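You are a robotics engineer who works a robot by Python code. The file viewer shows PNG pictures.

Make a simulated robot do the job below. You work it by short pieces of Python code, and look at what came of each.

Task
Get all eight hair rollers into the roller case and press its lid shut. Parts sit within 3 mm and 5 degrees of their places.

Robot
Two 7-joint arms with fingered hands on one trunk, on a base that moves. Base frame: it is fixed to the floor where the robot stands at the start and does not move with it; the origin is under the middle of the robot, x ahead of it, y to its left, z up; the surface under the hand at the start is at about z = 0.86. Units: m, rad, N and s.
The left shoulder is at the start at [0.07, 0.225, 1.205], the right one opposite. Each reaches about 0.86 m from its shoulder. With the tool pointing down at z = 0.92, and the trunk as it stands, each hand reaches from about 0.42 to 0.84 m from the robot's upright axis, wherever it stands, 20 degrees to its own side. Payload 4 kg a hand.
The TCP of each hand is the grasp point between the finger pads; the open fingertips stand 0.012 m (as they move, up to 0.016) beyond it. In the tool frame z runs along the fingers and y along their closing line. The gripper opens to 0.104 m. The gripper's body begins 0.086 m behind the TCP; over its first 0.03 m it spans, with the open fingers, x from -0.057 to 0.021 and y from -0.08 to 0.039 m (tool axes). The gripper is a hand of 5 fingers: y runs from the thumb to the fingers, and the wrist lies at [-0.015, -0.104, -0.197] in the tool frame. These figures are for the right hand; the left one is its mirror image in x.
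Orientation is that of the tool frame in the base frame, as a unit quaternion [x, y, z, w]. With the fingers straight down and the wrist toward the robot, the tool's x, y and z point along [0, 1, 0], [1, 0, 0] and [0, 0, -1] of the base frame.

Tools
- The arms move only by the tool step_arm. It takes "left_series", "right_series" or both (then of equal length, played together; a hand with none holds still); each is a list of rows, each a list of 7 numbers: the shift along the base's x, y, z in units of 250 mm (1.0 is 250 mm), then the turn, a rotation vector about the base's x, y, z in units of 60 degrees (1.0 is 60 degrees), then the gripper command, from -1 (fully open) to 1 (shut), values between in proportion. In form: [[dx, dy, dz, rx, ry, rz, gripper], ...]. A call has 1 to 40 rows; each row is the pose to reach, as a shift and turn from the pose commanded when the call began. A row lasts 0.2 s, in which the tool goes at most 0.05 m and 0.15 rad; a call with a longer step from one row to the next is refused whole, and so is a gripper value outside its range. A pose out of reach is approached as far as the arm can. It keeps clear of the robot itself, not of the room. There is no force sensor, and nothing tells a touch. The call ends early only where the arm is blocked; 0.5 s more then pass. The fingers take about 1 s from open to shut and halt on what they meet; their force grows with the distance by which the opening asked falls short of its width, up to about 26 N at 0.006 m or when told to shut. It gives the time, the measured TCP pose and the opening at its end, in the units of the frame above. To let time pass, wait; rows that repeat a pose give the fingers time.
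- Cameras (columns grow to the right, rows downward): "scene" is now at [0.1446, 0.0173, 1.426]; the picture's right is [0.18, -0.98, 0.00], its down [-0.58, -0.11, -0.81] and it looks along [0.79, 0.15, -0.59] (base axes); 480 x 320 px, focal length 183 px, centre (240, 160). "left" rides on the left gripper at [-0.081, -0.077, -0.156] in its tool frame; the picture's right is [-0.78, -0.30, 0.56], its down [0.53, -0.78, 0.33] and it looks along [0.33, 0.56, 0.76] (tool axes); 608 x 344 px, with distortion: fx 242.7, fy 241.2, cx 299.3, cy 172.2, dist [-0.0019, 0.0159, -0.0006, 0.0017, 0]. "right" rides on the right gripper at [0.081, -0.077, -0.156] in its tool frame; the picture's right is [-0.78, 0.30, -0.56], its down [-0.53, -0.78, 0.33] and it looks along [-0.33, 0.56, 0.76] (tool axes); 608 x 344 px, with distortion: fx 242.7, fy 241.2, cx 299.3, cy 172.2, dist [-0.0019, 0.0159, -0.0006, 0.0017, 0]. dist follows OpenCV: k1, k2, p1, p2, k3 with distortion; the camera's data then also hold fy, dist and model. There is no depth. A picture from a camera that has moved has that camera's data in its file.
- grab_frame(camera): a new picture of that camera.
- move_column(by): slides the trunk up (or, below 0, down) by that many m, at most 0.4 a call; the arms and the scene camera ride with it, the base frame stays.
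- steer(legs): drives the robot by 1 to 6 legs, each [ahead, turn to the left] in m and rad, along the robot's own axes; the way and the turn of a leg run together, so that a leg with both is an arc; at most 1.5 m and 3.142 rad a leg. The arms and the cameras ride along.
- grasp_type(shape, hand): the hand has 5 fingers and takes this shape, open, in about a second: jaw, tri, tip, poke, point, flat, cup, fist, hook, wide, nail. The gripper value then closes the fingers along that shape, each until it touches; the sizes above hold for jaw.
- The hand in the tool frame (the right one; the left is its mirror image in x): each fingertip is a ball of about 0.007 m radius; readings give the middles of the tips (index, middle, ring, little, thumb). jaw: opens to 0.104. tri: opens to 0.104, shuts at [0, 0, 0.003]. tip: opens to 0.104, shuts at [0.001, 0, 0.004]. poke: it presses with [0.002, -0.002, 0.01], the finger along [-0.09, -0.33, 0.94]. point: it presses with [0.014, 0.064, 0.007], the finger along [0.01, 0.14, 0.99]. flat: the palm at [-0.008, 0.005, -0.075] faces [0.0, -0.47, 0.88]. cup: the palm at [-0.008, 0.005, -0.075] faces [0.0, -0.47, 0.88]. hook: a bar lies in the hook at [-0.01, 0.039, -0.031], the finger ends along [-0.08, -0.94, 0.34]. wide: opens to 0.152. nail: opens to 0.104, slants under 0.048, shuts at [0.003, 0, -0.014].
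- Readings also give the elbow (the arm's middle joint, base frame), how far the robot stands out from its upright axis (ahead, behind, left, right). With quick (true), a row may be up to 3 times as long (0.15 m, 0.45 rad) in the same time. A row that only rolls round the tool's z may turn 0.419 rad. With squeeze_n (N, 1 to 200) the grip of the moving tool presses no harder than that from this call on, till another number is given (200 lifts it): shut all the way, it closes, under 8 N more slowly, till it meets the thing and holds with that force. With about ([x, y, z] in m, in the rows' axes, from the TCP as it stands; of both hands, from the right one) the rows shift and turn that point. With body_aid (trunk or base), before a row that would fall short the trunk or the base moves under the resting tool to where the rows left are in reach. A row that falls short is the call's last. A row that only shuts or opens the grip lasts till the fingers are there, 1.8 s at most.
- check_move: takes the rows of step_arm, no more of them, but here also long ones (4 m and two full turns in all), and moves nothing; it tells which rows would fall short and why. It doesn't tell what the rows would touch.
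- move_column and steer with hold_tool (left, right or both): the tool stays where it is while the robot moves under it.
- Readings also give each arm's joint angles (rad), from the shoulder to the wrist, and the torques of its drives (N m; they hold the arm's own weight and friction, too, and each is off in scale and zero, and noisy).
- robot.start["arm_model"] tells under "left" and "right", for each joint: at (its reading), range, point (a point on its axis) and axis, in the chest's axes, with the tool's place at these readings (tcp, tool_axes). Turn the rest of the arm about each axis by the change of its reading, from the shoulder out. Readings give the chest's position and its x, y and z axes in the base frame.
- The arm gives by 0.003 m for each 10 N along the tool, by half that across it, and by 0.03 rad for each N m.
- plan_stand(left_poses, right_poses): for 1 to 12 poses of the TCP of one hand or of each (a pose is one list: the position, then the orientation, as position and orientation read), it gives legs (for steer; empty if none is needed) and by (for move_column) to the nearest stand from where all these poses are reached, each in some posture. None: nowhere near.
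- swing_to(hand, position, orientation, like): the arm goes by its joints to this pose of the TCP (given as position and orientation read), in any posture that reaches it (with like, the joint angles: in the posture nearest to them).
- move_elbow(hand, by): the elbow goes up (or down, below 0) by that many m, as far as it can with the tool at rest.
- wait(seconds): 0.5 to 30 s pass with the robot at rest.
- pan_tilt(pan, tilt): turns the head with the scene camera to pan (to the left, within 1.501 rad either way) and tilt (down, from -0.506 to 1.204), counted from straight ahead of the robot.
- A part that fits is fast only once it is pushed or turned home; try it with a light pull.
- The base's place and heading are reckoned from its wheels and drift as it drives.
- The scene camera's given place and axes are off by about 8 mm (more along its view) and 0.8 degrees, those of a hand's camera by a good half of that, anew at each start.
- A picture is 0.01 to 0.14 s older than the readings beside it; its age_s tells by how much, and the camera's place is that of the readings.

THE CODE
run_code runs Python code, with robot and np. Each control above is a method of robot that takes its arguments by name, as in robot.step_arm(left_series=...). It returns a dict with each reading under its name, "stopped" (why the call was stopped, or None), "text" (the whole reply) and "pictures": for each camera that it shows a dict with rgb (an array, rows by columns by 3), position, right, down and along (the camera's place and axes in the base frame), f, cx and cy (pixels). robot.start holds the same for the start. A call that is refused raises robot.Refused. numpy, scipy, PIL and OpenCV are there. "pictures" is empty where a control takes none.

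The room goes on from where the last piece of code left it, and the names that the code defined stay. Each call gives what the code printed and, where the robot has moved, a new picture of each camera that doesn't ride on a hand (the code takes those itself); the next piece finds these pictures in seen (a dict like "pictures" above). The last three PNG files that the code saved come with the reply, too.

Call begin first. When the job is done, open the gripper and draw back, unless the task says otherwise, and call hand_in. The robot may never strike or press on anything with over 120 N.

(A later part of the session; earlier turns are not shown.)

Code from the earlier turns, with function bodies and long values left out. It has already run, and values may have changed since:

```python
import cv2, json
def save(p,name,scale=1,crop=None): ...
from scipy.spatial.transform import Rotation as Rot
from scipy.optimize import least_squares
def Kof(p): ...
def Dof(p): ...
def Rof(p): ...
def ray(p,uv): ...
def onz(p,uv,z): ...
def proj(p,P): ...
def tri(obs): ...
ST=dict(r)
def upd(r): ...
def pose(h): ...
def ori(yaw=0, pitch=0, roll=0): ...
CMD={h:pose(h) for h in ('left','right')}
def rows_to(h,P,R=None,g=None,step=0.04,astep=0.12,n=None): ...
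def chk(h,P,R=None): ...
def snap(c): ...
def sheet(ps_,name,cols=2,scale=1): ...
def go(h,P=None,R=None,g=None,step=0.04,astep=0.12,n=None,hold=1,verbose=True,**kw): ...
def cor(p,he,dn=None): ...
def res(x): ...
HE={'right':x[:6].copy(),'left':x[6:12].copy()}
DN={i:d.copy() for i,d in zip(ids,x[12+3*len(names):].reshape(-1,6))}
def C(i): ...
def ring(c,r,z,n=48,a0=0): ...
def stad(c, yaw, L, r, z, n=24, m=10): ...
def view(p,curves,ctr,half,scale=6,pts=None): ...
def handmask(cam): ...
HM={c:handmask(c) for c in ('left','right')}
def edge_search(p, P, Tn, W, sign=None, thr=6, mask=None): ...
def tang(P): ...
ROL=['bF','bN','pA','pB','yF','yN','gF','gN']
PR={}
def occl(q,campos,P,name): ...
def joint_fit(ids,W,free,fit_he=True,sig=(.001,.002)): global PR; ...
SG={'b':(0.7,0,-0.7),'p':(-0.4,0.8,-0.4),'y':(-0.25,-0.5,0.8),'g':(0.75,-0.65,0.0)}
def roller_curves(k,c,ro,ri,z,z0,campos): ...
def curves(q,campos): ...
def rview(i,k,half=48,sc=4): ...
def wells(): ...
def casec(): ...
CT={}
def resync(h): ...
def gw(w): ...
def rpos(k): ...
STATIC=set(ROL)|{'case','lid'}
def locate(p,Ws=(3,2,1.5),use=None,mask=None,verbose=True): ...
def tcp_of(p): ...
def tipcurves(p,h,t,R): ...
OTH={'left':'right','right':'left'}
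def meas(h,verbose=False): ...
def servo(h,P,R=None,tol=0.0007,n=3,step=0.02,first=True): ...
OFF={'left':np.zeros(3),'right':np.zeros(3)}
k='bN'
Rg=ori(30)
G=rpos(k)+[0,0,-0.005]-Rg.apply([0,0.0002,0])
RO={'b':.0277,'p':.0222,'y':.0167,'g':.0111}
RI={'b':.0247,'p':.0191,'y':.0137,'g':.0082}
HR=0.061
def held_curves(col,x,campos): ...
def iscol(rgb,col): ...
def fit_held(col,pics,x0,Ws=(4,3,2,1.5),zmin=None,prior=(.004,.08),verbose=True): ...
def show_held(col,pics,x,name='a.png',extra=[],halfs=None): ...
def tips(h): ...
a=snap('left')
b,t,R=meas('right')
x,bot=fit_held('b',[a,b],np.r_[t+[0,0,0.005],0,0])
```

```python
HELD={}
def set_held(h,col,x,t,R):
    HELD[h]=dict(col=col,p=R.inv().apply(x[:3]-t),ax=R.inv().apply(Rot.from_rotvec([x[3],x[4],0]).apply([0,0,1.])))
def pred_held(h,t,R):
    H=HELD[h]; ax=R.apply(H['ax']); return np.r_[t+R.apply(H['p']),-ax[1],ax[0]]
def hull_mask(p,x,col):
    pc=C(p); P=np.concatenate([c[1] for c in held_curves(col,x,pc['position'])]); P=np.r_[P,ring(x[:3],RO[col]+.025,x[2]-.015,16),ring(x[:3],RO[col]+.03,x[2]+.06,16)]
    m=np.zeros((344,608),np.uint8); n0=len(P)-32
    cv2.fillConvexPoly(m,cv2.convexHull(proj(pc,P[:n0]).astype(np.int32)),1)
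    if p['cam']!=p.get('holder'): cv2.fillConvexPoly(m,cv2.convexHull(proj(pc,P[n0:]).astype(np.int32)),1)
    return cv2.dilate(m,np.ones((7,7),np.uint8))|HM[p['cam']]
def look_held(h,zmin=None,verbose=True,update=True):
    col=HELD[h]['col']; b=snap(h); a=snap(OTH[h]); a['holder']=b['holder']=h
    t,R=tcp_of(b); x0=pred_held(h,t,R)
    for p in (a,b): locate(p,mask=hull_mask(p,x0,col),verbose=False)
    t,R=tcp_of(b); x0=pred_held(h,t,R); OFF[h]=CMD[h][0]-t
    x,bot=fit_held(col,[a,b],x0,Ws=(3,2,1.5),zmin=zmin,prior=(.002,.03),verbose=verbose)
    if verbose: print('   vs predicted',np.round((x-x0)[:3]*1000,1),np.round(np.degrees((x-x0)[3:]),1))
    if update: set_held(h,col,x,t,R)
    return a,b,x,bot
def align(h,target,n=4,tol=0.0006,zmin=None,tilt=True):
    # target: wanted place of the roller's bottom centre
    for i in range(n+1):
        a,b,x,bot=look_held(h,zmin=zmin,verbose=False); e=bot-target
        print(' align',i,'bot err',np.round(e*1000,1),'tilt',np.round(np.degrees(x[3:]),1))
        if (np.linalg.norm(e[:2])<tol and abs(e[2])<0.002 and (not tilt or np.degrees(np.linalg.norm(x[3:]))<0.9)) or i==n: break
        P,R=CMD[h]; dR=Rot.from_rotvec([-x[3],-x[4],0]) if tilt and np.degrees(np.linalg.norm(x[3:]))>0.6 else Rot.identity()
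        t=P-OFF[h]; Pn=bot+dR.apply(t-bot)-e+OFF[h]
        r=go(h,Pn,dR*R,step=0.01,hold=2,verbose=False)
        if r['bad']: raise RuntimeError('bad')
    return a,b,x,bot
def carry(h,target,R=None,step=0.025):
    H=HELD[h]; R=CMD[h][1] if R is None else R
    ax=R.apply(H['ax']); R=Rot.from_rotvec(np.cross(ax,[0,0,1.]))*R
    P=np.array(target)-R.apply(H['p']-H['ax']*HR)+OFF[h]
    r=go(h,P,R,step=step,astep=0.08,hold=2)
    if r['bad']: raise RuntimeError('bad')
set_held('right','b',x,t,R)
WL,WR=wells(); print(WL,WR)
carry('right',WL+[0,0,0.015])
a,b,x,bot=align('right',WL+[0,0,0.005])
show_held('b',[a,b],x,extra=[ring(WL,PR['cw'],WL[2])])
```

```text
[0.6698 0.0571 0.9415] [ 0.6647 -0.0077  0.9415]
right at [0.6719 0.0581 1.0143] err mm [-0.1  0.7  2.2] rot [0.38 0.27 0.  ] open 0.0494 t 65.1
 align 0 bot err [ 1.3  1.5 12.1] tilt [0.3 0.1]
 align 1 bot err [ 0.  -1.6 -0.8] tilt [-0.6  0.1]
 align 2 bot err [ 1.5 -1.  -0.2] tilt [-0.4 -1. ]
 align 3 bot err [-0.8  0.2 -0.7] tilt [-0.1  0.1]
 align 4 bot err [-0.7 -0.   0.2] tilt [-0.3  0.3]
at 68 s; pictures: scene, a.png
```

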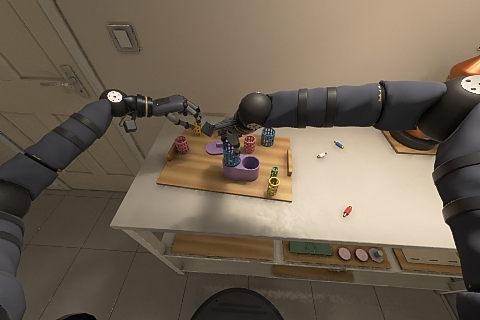

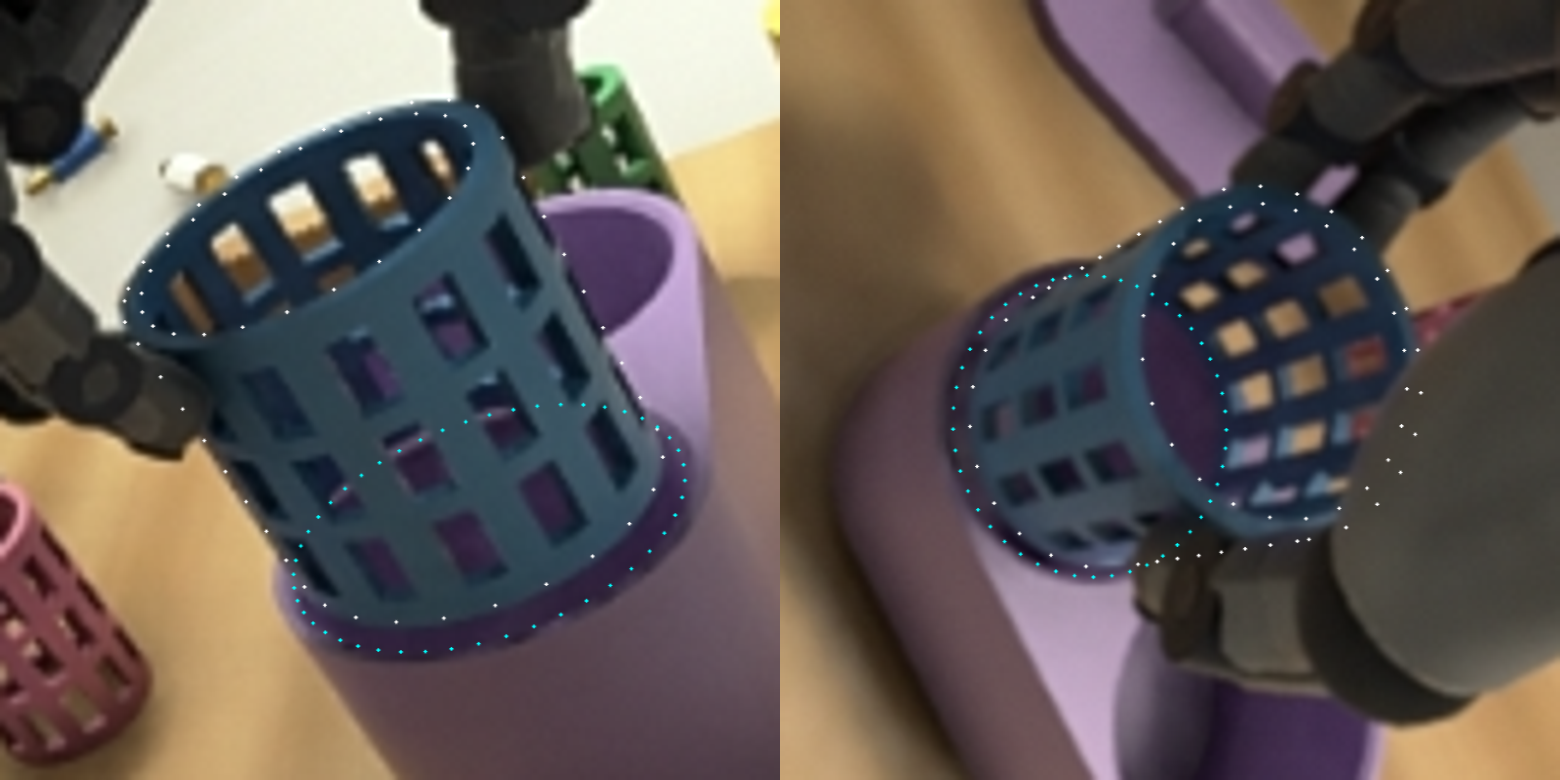

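```python
def down(h,dz,dxy=(0,0),step=0.005):
    r=go(h,CMD[h][0]+[dxy[0],dxy[1],-dz],step=step,hold=2,verbose=False)
    if r['bad']: raise RuntimeError('bad')
def axis_at(x,z):
    ax=Rot.from_rotvec([x[3],x[4],0]).apply([0,0,1.]); return x[:3]+ax*(z-x[2])/ax[2]
down('right',0.016,(0.0005,0))
a,b,x,bot=look_held('right',zmin=0.944); print('at rim',(axis_at(x,WL[2])-WL)*1000); tips('right')
e=axis_at(x,WL[2])-WL
down('right',0.016,-e[:2]*0.7)
a,b,x,bot=look_held('right',zmin=0.944); print('at rim',(axis_at(x,WL[2])-WL)*1000); tips('right'); print(tcp_of(b)[0],pose('right')[0])
show_held('b',[a,b],x,extra=[ring(WL,PR['cw'],WL[2])])
```

```text
held top [0.6704 0.0567 0.9909] bot [0.6708 0.056  0.9299] tilt deg [-0.6 -0.4] n [67, 48] med 0.22
   vs predicted [ 0.2 -0.1  0.1] [-0.3 -0.7]
at rim [ 0.9039 -0.9378  0.    ]
tips [[0.0094, 0.0305, 0.0046], [-0.0086, 0.0309, 0.0041], [-0.0007, -0.0347, 0.0026]] open 0.0491
held top [0.6694 0.0579 0.9744] bot [0.6697 0.0571 0.9134] tilt deg [-0.7 -0.3] n [62, 49] med 0.12
   vs predicted [-0.2 -0.  -0. ] [-0.2  0.1]
at rim [-0.2026  0.3951  0.    ]
tips [[0.0094, 0.0305, 0.0046], [-0.0086, 0.0309, 0.0041], [-0.0007, -0.0347, 0.0026]] open 0.0491
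[0.67   0.0591 0.9687] [0.6698 0.059  0.9685]
at 71 s; pictures: scene, a.png
```

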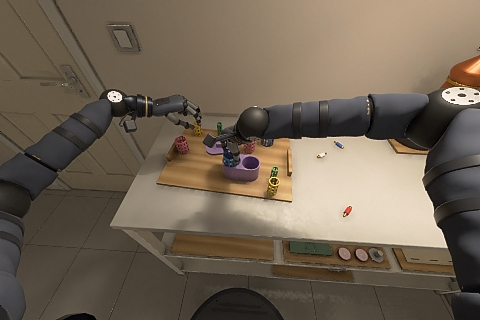

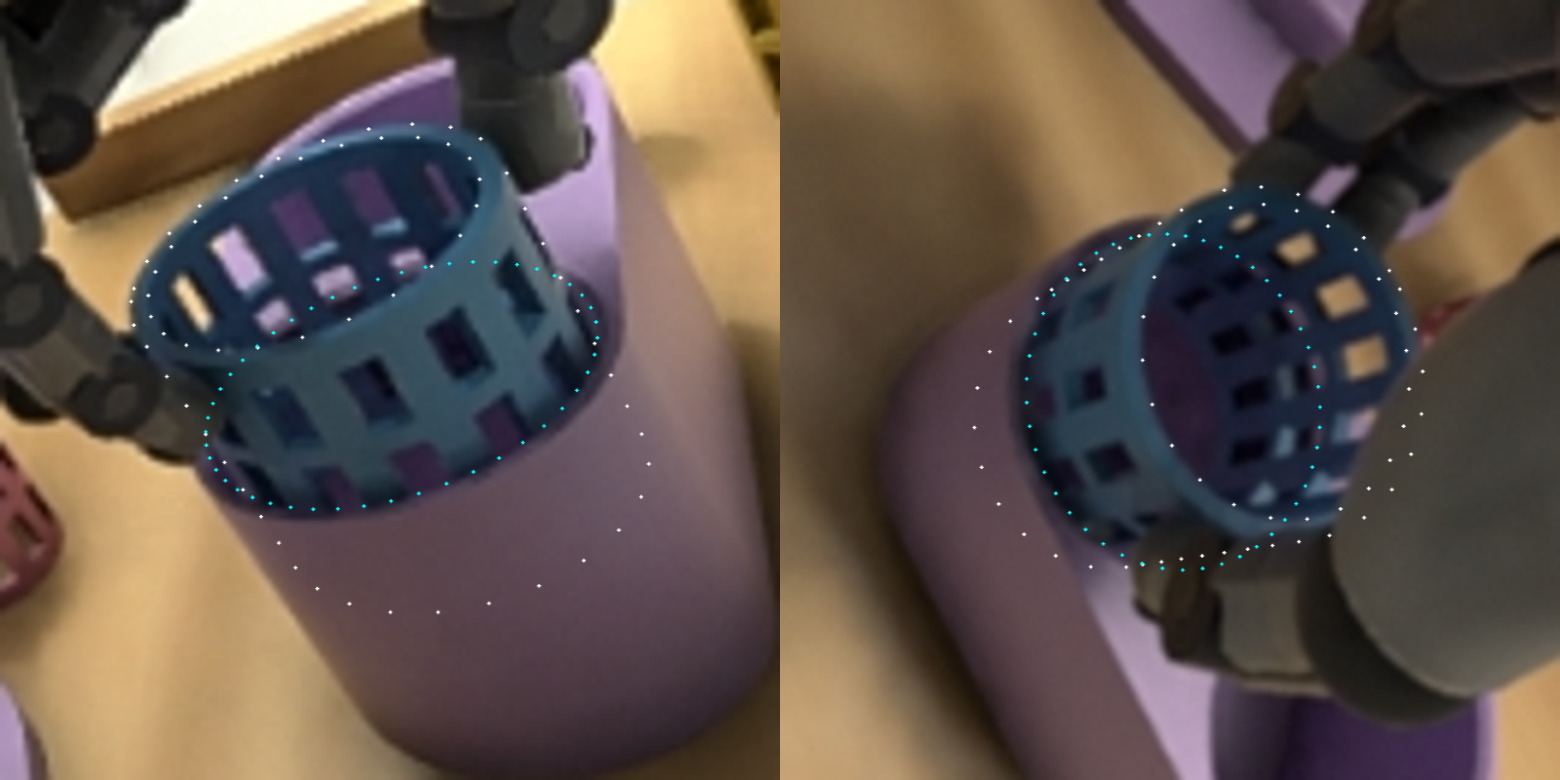

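```python
down('right',0.013)
a,b,x,bot=look_held('right',zmin=0.944); print('at rim',(axis_at(x,WL[2])-WL)*1000); tips('right'); print(tcp_of(b)[0],pose('right')[0])
r=go('right',g=gw(0.068),hold=2); tips('right')
r=go('right',CMD['right'][0]+[0,0,0.05],step=0.015,hold=2)
r=go('right',WL+[0.04,-0.09,0.07],ori(30),hold=2)
def fit_seated(col,pics,c0,z=0.938):
    x0=np.r_[c0[0],c0[1],z,0,0]; x=x0[:3].copy(); cams=[C(p) for p in pics]; N=ring([0,0],1,0,48); T=np.c_[-N[:,1],N[:,0],N[:,2]]
    for W in (2.5,1.5,1.2):
        obs=[]
        for pc in cams:
            for rad,sg in ((RI[col],(.58,.58,.58)),(RO[col],(-.58,-.58,-.58))):
                P=x+N*rad; u,n,ok=edge_search(pc,(P,T),N,W,sg,thr=4,mask=HM[pc['cam']])
                ins=u+n*(1.3 if rad==RI[col] else -1.3); ii=np.clip(ins.round().astype(int),0,[607,343]); ok&=iscol(pc['rgb'][ii[:,1],ii[:,0]],col)
                obs.append((pc,(N*rad)[ok],u[ok],n[ok]))
        f=lambda x:np.r_[np.concatenate([((proj(pc,x+P)-u)*n).sum(1)/(.25*W) for pc,P,u,n in obs if len(P)]),(x-x0[:3])/.003]
        s=least_squares(f,x,x_scale=.001,loss='cauchy'); x=s.x
    print('seated',col,x,'off mm',np.round((x-c0)[:2]*1000,1),'n',[len(o[1]) for o in obs],'med',round(np.median(np.abs(s.fun[:-3]))*.25*W,2))
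    return x
a=snap('left');locate(a);b,t,R=meas('right',True)
SEAT={}
SEAT['Lb']=fit_seated('b',[a,b],WL)
def show_seat(pics,col,x,name='a.png'):
    sheet([cv2.resize(view(C(p),[ring(x,RO[col],x[2],24),ring(x,RI[col],x[2],24)],x,64,6),(768,768)) for p in pics],name,2)
show_seat([a,b],'b',SEAT['Lb'])
```

```text
held top [0.6698 0.0586 0.9619] bot [0.67   0.0581 0.9009] tilt deg [-0.5 -0.2] n [61, 48] med 0.13
   vs predicted [-0.1  0.   0.1] [0.3 0.1]
at rim [0.0504 1.3743 0.    ]
tips [[0.0094, 0.0305, 0.0046], [-0.0086, 0.0309, 0.0041], [-0.0007, -0.0347, 0.0026]] open 0.0491
[0.6705 0.0598 0.9561] [0.6709 0.0594 0.9565]
right at [0.671  0.0593 0.9568] err mm [0.3 1.4 0.1] rot [-0.09 -0.11  0.01] open 0.069 t 73.7
tips [[0.0094, 0.0417, 0.0043], [-0.0077, 0.0406, 0.0044], [-0.0019, -0.0429, 0.0027]] open 0.069
right at [0.6695 0.0583 1.0077] err mm [-1.2  0.4  1. ] rot [-0.19 -0.05  0.01] open 0.069 t 75.0
right at [ 0.7097 -0.0319  1.0104] err mm [-0.1  1.  -1.1] rot [ 0.27  0.24 -0.  ] open 0.069 t 76.3
locate left 53 n 437 med 0.15 dn [-0.  -0.1  0.7  0.6  2.2 -0. ]
locate right 54 n 358 med 0.15 dn [-0.2  0.4  1.6 -0.1 -2.3  0.9]
seated b [0.6691 0.058  0.9393] off mm [-0.7  0.9] n [46, 34, 48, 48] med 0.18
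at 76 s; pictures: scene, a.png
```

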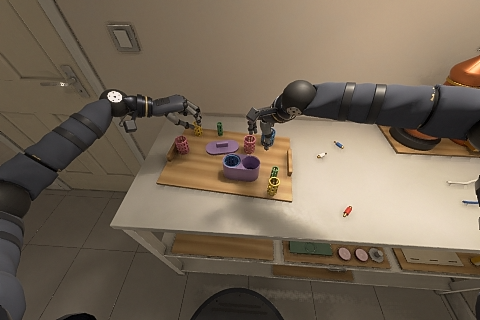

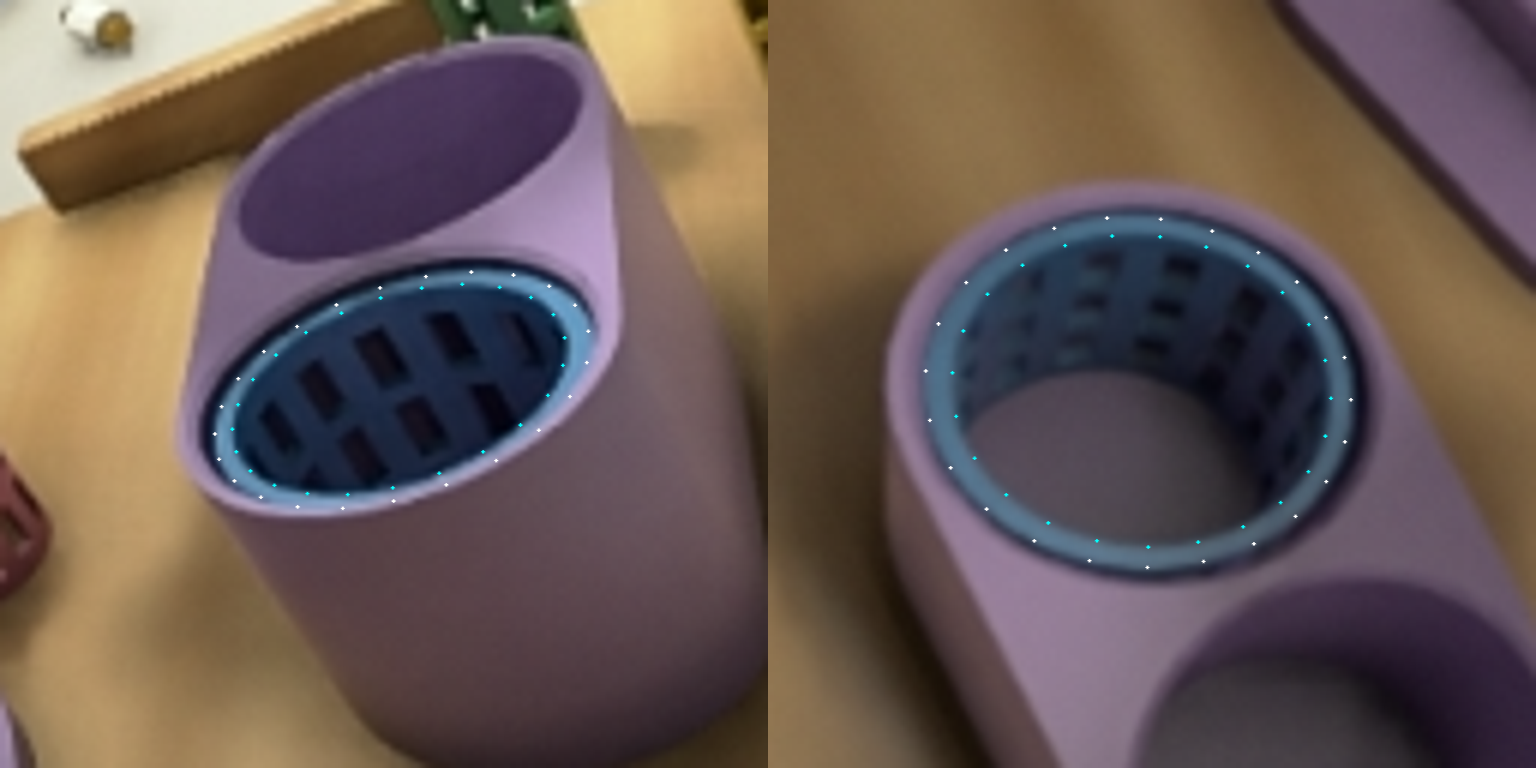

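```python
def pick(h,k,yaw,depth=0.005,margin=0.016,sq=6,pitch=0):
    col=k[0]; Rg=ori(yaw,pitch); y0=((RO[col]+.007)-np.sqrt((RO[col]+.007)**2-.009**2))/2-0.0006
    G=rpos(k)+[0,0,-depth]-Rg.apply([0,y0,0])
    r=go(h,G+[0,0,0.06]+OFF[h],Rg,g=gw(2*RO[col]+margin),hold=2,verbose=False); assert not r['bad']
    print(ST[h+'_joint angles'])
    servo(h,G+[0,0,0.022],Rg,tol=0.0015,n=2)
    STATIC.discard(k)
    servo(h,G,Rg,step=0.01,tol=0.0007)
    r=go(h,g=1.0,hold=2,squeeze_n=sq,verbose=False); tips(h)
    r=go(h,CMD[h][0]+[0,0,0.012],step=0.006,hold=0,verbose=False); assert not r['bad']
    r=go(h,CMD[h][0]+[0,0,0.072],step=0.015,hold=2,verbose=False); assert not r['bad']; tips(h)
    a=snap(OTH[h]);locate(a,verbose=False);b,t,R=meas(h)
    x,bot=fit_held(col,[a,b],np.r_[t+[0,0,depth]+Rg.apply([0,y0,0]),0,0]); set_held(h,col,x,t,R); print('in hand',HELD[h])
    show_held(col,[a,b],x,'a.png')
    return a,b,x
chk('right',rpos('bF')+[0,0,-0.005],ori(30))
a,b,x=pick('right','bF',30)
```

```text
every row is in reach
right fingertips at the last pose, as now bent (base frame): [[0.873, -0.049, 0.926], [0.882, -0.063, 0.926], [0.849, -0.102, 0.985], [0.853, -0.114, 0.992], [0.805, -0.1, 0.927]]
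[1.625, 0.361, -1.761, 1.051, -1.564, 0.812, -2.929]
 servo 0 cam err [-0.7 -0.8 -0.2] read err [-0.3 -1.4  0.1] rot [0.15 0.17 0.02]
 servo 0 cam err [ 0.   1.1 -0.6] read err [-0.4  0.7  0.4] rot [0.27 0.19 0.04]
 servo 1 cam err [ 0.3 -0.8  0.9] read err [ 1.1 -1.7  0.9] rot [0.22 0.13 0.  ]
 servo 2 cam err [ 0.6  0.4 -0.4] read err [0.9 0.5 0.5] rot [0.23 0.13 0.05]
 servo 3 cam err [ 0.  -0.1  0.1] read err [ 0.3 -1.4 -0.4] rot [ 0.27  0.2  -0.01]
tips [[0.0086, 0.0312, 0.0044], [-0.0076, 0.0315, 0.0041], [0.0002, -0.034, 0.003]] open 0.0487
tips [[0.0086, 0.0312, 0.0044], [-0.0076, 0.0315, 0.0041], [0.0002, -0.034, 0.003]] open 0.0487
held top [ 0.8425 -0.0784  1.0198] bot [ 0.842  -0.0789  0.9588] tilt deg [-0.5  0.5] n [98, 62] med 0.2
in hand {'col': 'b', 'p': array([ 0.    , -0.001 , -0.0049]), 'ax': array([ 0.0099,  0.0103, -0.9999])}
at 87 s; pictures: scene, a.png
```

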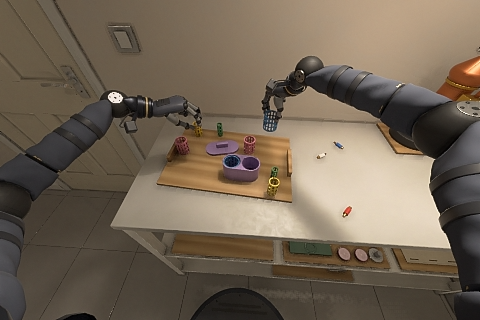

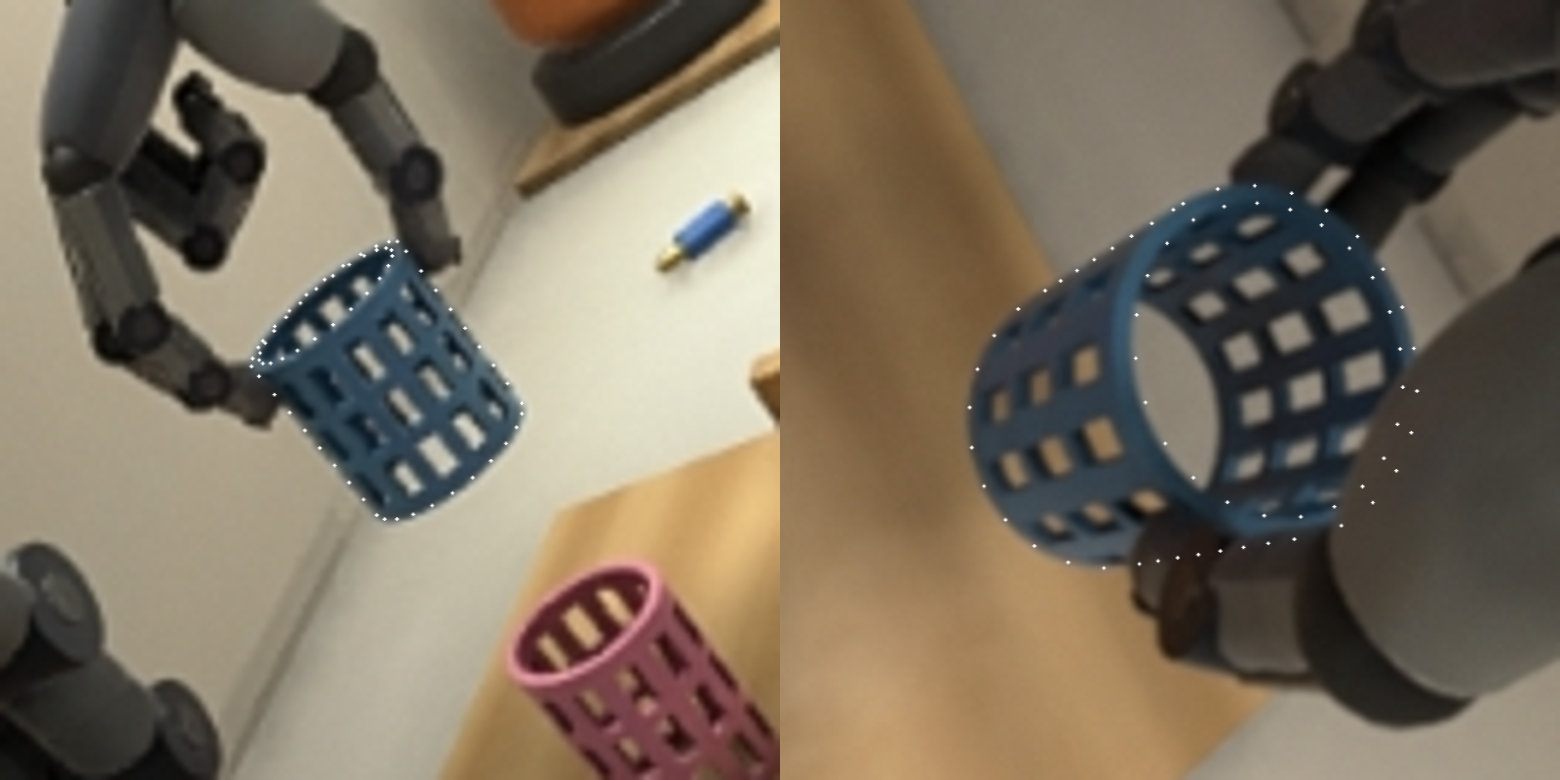

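```python
def over(h,tgt,R,zrim=0.9415):
    T=np.array([tgt[0],tgt[1],zrim])
    carry(h,T+[0,0,0.016],R)
    down(h,0.011)
    a,b,x,bot=align(h,T+[0,0,0.004],tol=0.0007)
    show_held(HELD[h]['col'],[a,b],x,'a.png',extra=[ring(WL,PR['cw'],WL[2]),ring(WR,PR['cw'],WR[2])])
    return x,bot
def insert(h,tgt,ztcp=0.956,zrim=0.9415):
    T=np.array([tgt[0],tgt[1],zrim]); col=HELD[h]['col']; e=np.zeros(3)
    for i in range(5):
        z=(CMD[h][0]-OFF[h])[2]; dz=min([0.012,0.018,0.018,0.018,0.018][i],z-ztcp)
        if i>1 and dz<0.0012 and np.linalg.norm(e[:2])<0.0008: break
        down(h,dz,-e[:2]*0.7)
        p0=HELD[h]['p'].copy()
        a,b,x,bot=look_held(h,zmin=zrim+0.003,verbose=False); e=axis_at(x,min(zrim,x[2]-0.03))-T
        slip=(HELD[h]['p']-p0)*1000
        print(' insert tcp z',round(tcp_of(b)[0][2],4),'off',np.round(e[:2]*1000,1),'tilt',np.round(np.degrees(x[3:]),1),'slip',np.round(slip,1),'open',ST[h+'_opening'])
        if np.linalg.norm(slip)>1.8 or np.degrees(np.linalg.norm(x[3:]))>3.5: print('!! check'); show_held(col,[a,b],x,'b.png'); return False
    show_held(col,[a,b],x,'b.png'); return True
x,bot=over('right',WR,ori(30))
if np.linalg.norm((bot-WR)[:2])<0.0012: ok=insert('right',WR)
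```

```text
right at [ 0.6666 -0.0082  1.0144] err mm [1.1 0.7 0.1] rot [-0.08  0.08 -0.1 ] open 0.0484 t 88.6
 align 0 bot err [-0.5  0.1  2.3] tilt [-0.   0.1]
 align 1 bot err [ 0.1 -0.5  0. ] tilt [ 0.1 -0.1]
 insert tcp z 0.9886 off [-0.8 -0.2] tilt [ 0.1 -0.3] slip [ 0.1 -0.1 -0.2] open 0.0487
 insert tcp z 0.9708 off [ 1.  -0.8] tilt [ 0.  -0.2] slip [0. 0. 0.] open 0.0487
 insert tcp z 0.9556 off [0.5 0.2] tilt [-0.3 -0. ] slip [-0.1  0.   0. ] open 0.0487
at 94 s; pictures: scene, a.png, b.png
```

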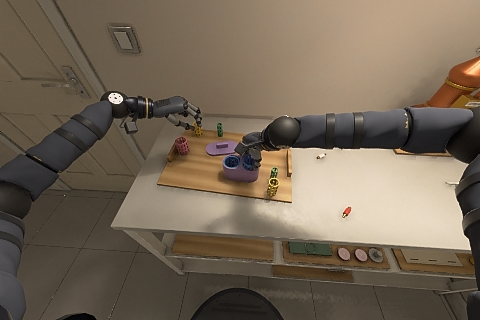

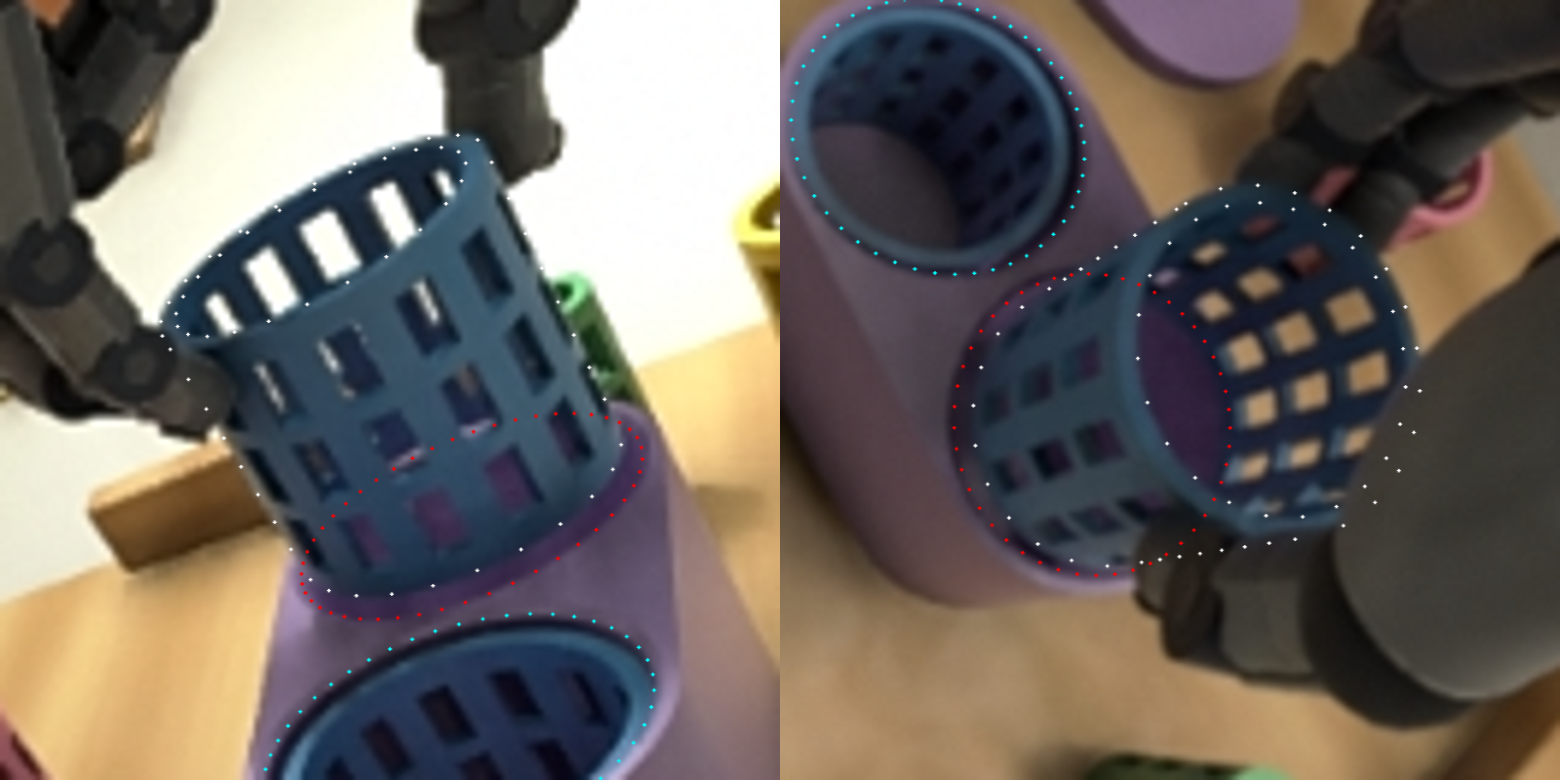

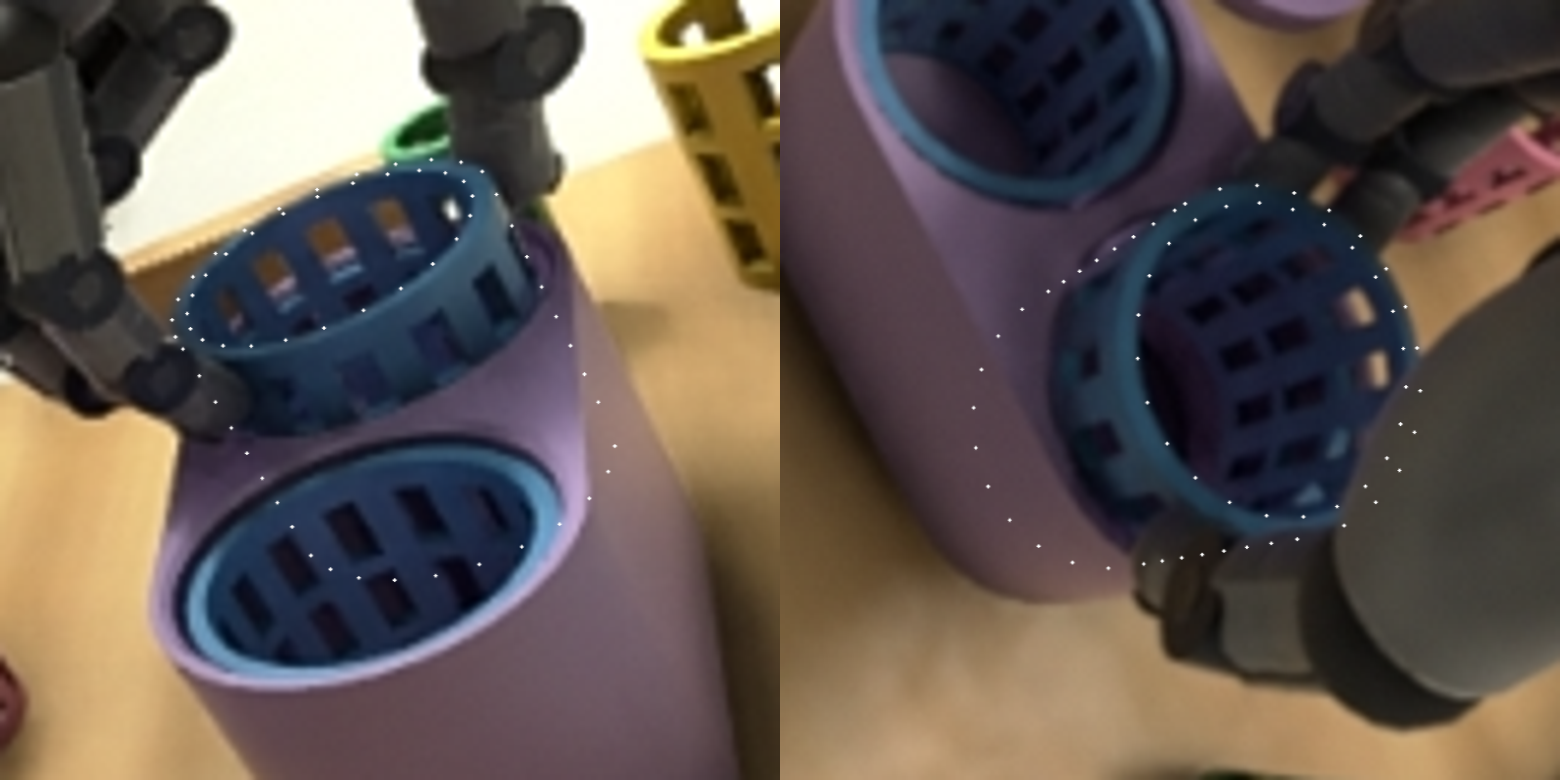

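```python
def release(h,key,W,viewR=None):
    col=HELD[h]['col']; sgn=1 if h=='right' else -1
    r=go(h,g=gw(2*RO[col]+0.012),hold=2,verbose=False); tips(h)
    r=go(h,CMD[h][0]+[0,0,0.05],step=0.015,hold=0,verbose=False)
    r=go(h,W+[0.04,-0.09*sgn,0.07],ori(30*sgn),hold=2,verbose=False)
    a=snap(OTH[h]);locate(a);b,t,R=meas(h,True)
    SEAT[key]=fit_seated(col,[a,b],W,z=0.9393)
    show_seat([a,b],col,SEAT[key],'c.png'); return a,b
a,b=release('right','Rb',WR)
a,b,x=pick('right','pA',25)
```

```text
tips [[0.0095, 0.0418, 0.0039], [-0.0086, 0.04, 0.0035], [-0.0007, -0.0424, 0.0025]] open 0.0667
locate left 72 n 366 med 0.15 dn [-0.6  0.1  1.1 -0.1  0.7 -1.9]
locate right 73 n 356 med 0.12 dn [-1.5 -0.9  0.7 -0.4 -1.4 -0.9]
seated b [ 0.6646 -0.007   0.9391] off mm [-0.1  0.6] n [41, 31, 48, 48] med 0.11
[1.695, 0.29, -1.859, 1.281, -1.796, 0.831, -2.423]
 servo 0 cam err [-0.8 -0.2  0.9] read err [-1.5 -0.2  0.6] rot [0.12 0.19 0.1 ]
 servo 0 cam err [-0.5  0.   0. ] read err [-0.4 -0.3 -0.1] rot [0.09 0.26 0.12]
tips [[0.0081, 0.0246, 0.0044], [-0.0087, 0.024, 0.0036], [-0.0006, -0.0298, 0.0034]] open 0.037
tips [[0.0081, 0.0246, 0.0044], [-0.0087, 0.024, 0.0036], [0.0011, -0.0302, 0.0035]] open 0.0376
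held top [ 0.7881 -0.0031  1.0198] bot [ 0.7882 -0.0028  0.9589] tilt deg [ 0.3 -0.1] n [93, 92] med 0.26
in hand {'col': 'p', 'p': array([ 0.0002, -0.0024, -0.0046]), 'ax': array([ 0.0005, -0.007 , -1.    ])}
at 107 s; pictures: scene, c.png, a.png
```

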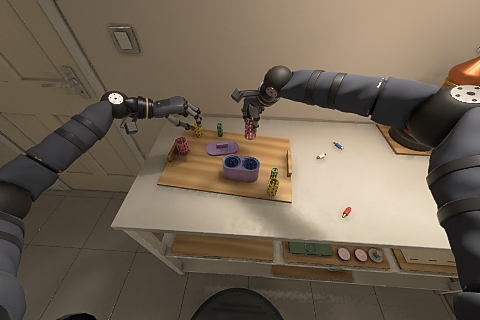

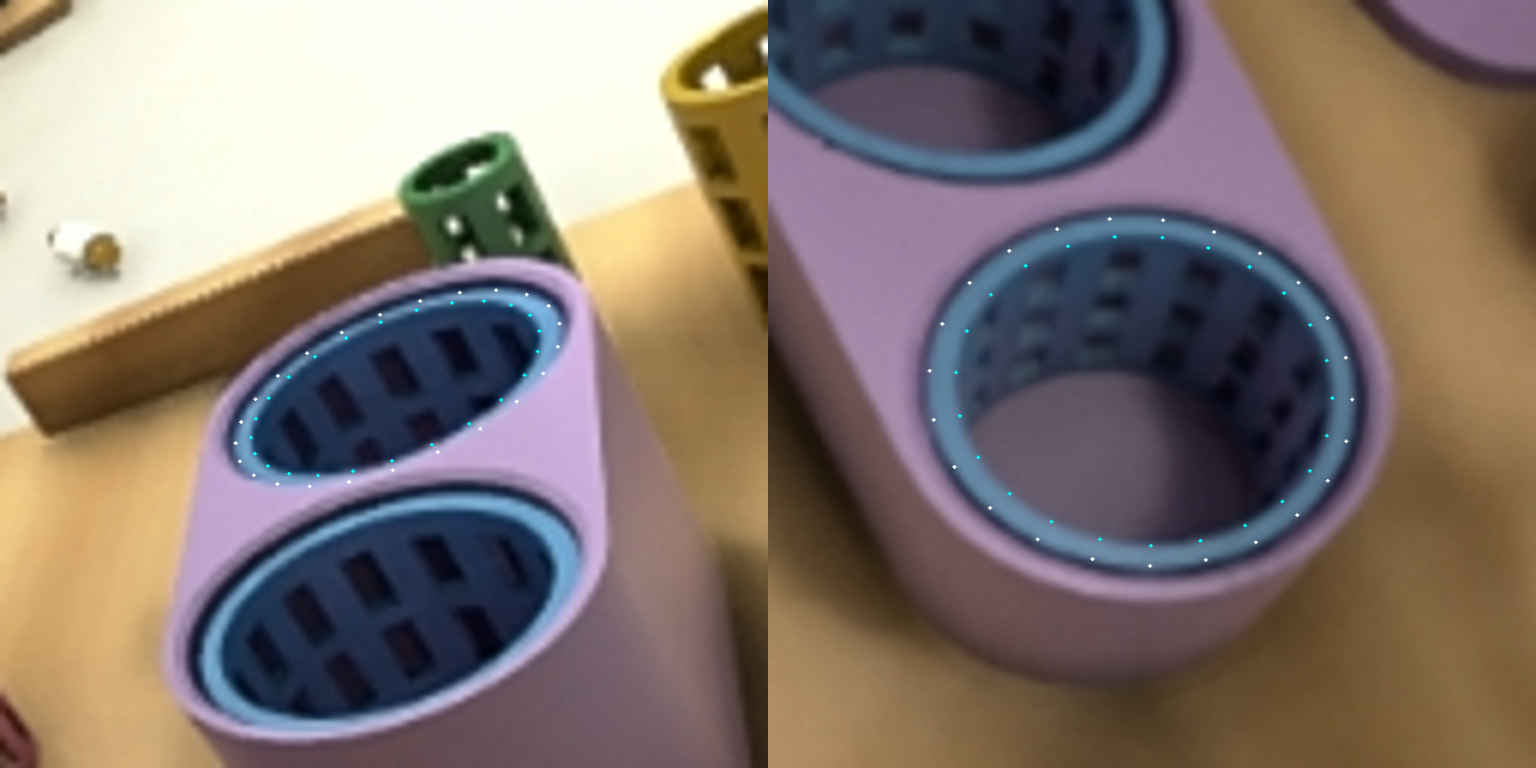

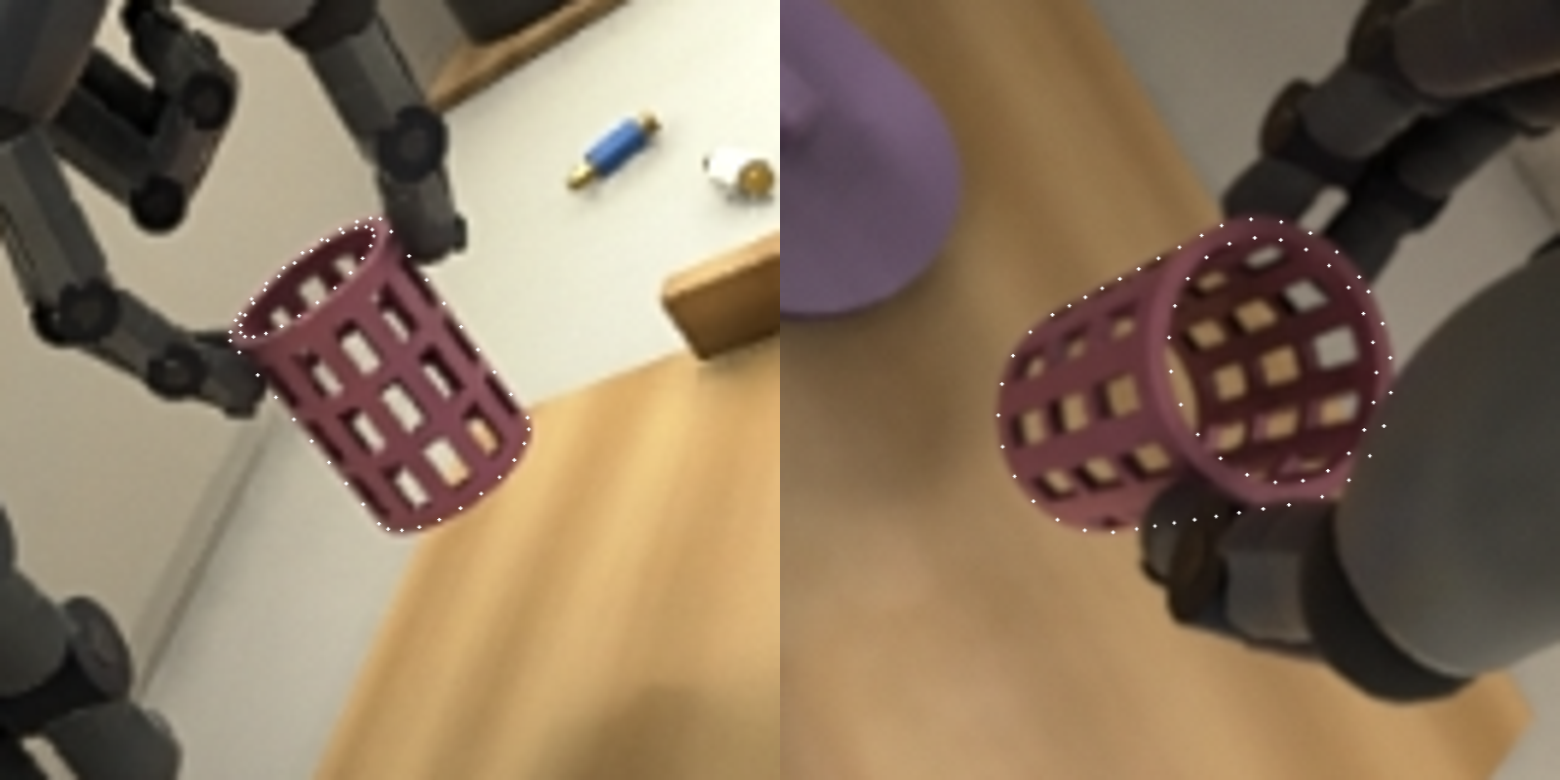

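```python
tg=(SEAT['Rb']+WR)/2
x,bot=over('right',tg,ori(30))
if np.linalg.norm((bot-tg)[:2])<0.0012: ok=insert('right',tg)
```

```text
right at [ 0.6669 -0.0076  1.014 ] err mm [-0.6 -0.3  0.5] rot [0.15 0.05 0.1 ] open 0.0376 t 108.2
 align 0 bot err [0.7 0.1 1.2] tilt [ 0.5 -0.3]
 insert tcp z 0.9898 off [ 0.2 -0.1] tilt [ 0.1 -0.1] slip [ 0.2 -0.1 -0.1] open 0.0376
 insert tcp z 0.9717 off [-0.1 -0.9] tilt [ 0.1 -0.4] slip [-0.  0.  0.] open 0.0376
 insert tcp z 0.9572 off [0.3 1.9] tilt [-0.2 -0.5] slip [-0.  -0.1 -0.1] open 0.0376
 insert tcp z 0.956 off [-0.5 -0.2] tilt [-0.1 -0.7] slip [ 0.   0.  -0.1] open 0.0378
at 114 s; pictures: scene, a.png, b.png
```

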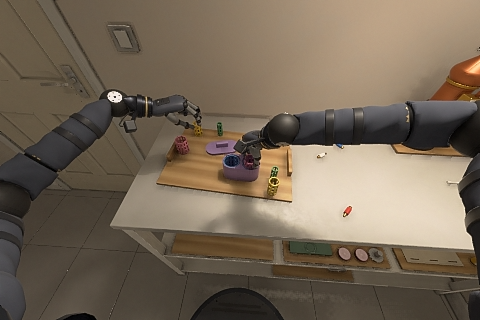

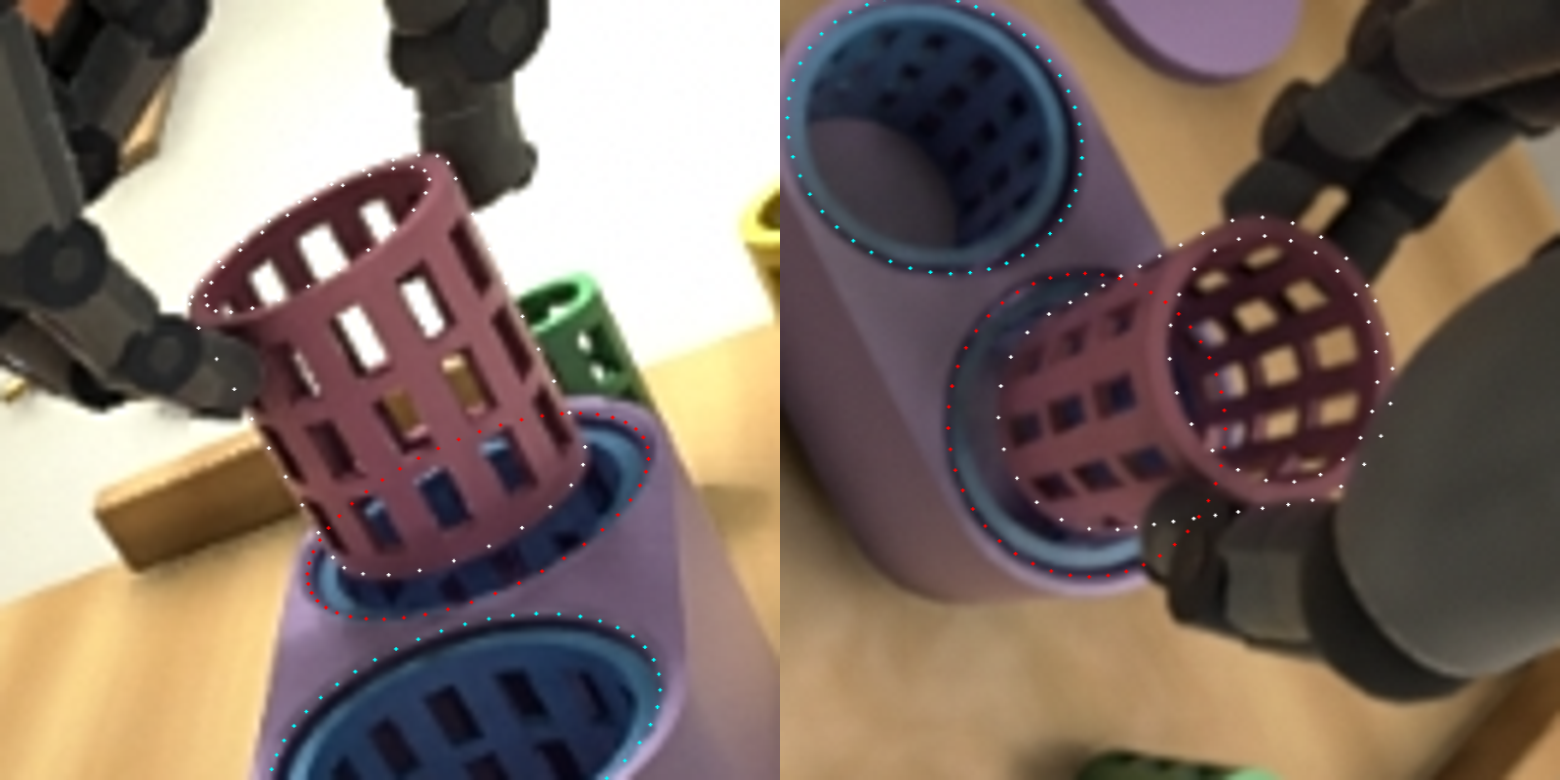

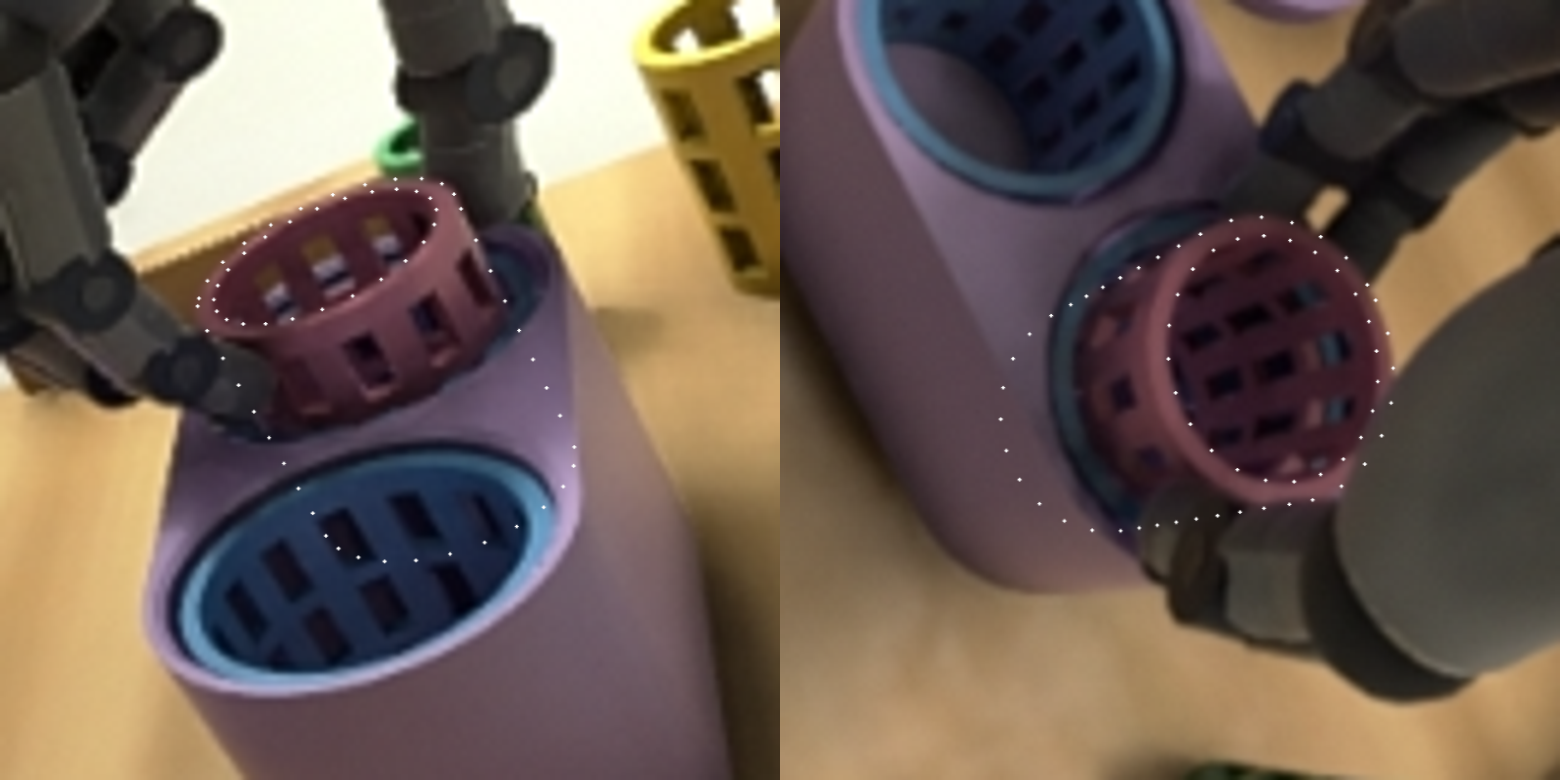

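```python
a,b=release('right','Rp',WR); fit_seated('b',[a,b],WR,z=.9393)
chk('right',rpos('yN')+[0,0,0.055],ori(42))
a,b,x=pick('right','yN',42,margin=0.015)
```

```text
tips [[0.0092, 0.0341, 0.0038], [-0.0088, 0.0354, 0.0035], [0.0004, -0.0362, 0.003]] open 0.0562
locate left 88 n 305 med 0.17 dn [-0.5 -0.   1.2  0.2  0.9 -1.7]
locate right 89 n 293 med 0.13 dn [ 0.1  0.3 -0.  -0.9 -0.3  0.8]
seated p [ 0.6634 -0.0078  0.939 ] off mm [-1.3 -0.1] n [42, 48, 48, 48] med 0.13
seated b [ 0.6645 -0.0072  0.9393] off mm [-0.2  0.5] n [29, 24, 48, 48] med 0.13
every row is in reach
right fingertips at the last pose, as now bent (base frame): [[0.617, -0.055, 0.987], [0.629, -0.068, 0.986], [0.608, -0.108, 1.045], [0.615, -0.117, 1.052], [0.57, -0.109, 0.988]]
[1.829, 0.813, -1.948, 2.133, -1.969, 0.801, -2.358]
 servo 0 cam err [ 1.1 -0.7 -0.5] read err [ 2.  -1.1 -0.5] rot [-0.06  0.12 -0.08]
 servo 0 cam err [-1.   0.8 -0.6] read err [-0.8  1.1  0.3] rot [ 0.03  0.03 -0.07]
 servo 1 cam err [0.2 0.1 0.2] read err [-0.5 -0.4  0.1] rot [ 0.01  0.05 -0.14]
tips [[0.0092, 0.0187, 0.0043], [-0.0092, 0.0189, 0.0033], [-0.0001, -0.0248, 0.0025]] open 0.0259
tips [[0.0094, 0.0185, 0.0039], [-0.0092, 0.0189, 0.0033], [0.001, -0.0243, 0.0034]] open 0.0259
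held top [ 0.596  -0.087   1.0183] bot [ 0.5955 -0.0836  0.9574] tilt deg [3.3 0.4] n [39, 61] med 0.28
in hand {'col': 'y', 'p': array([-0.0004, -0.0014, -0.0026]), 'ax': array([-0.0451, -0.0348, -0.9984])}
at 127 s; pictures: scene, c.png, a.png
```

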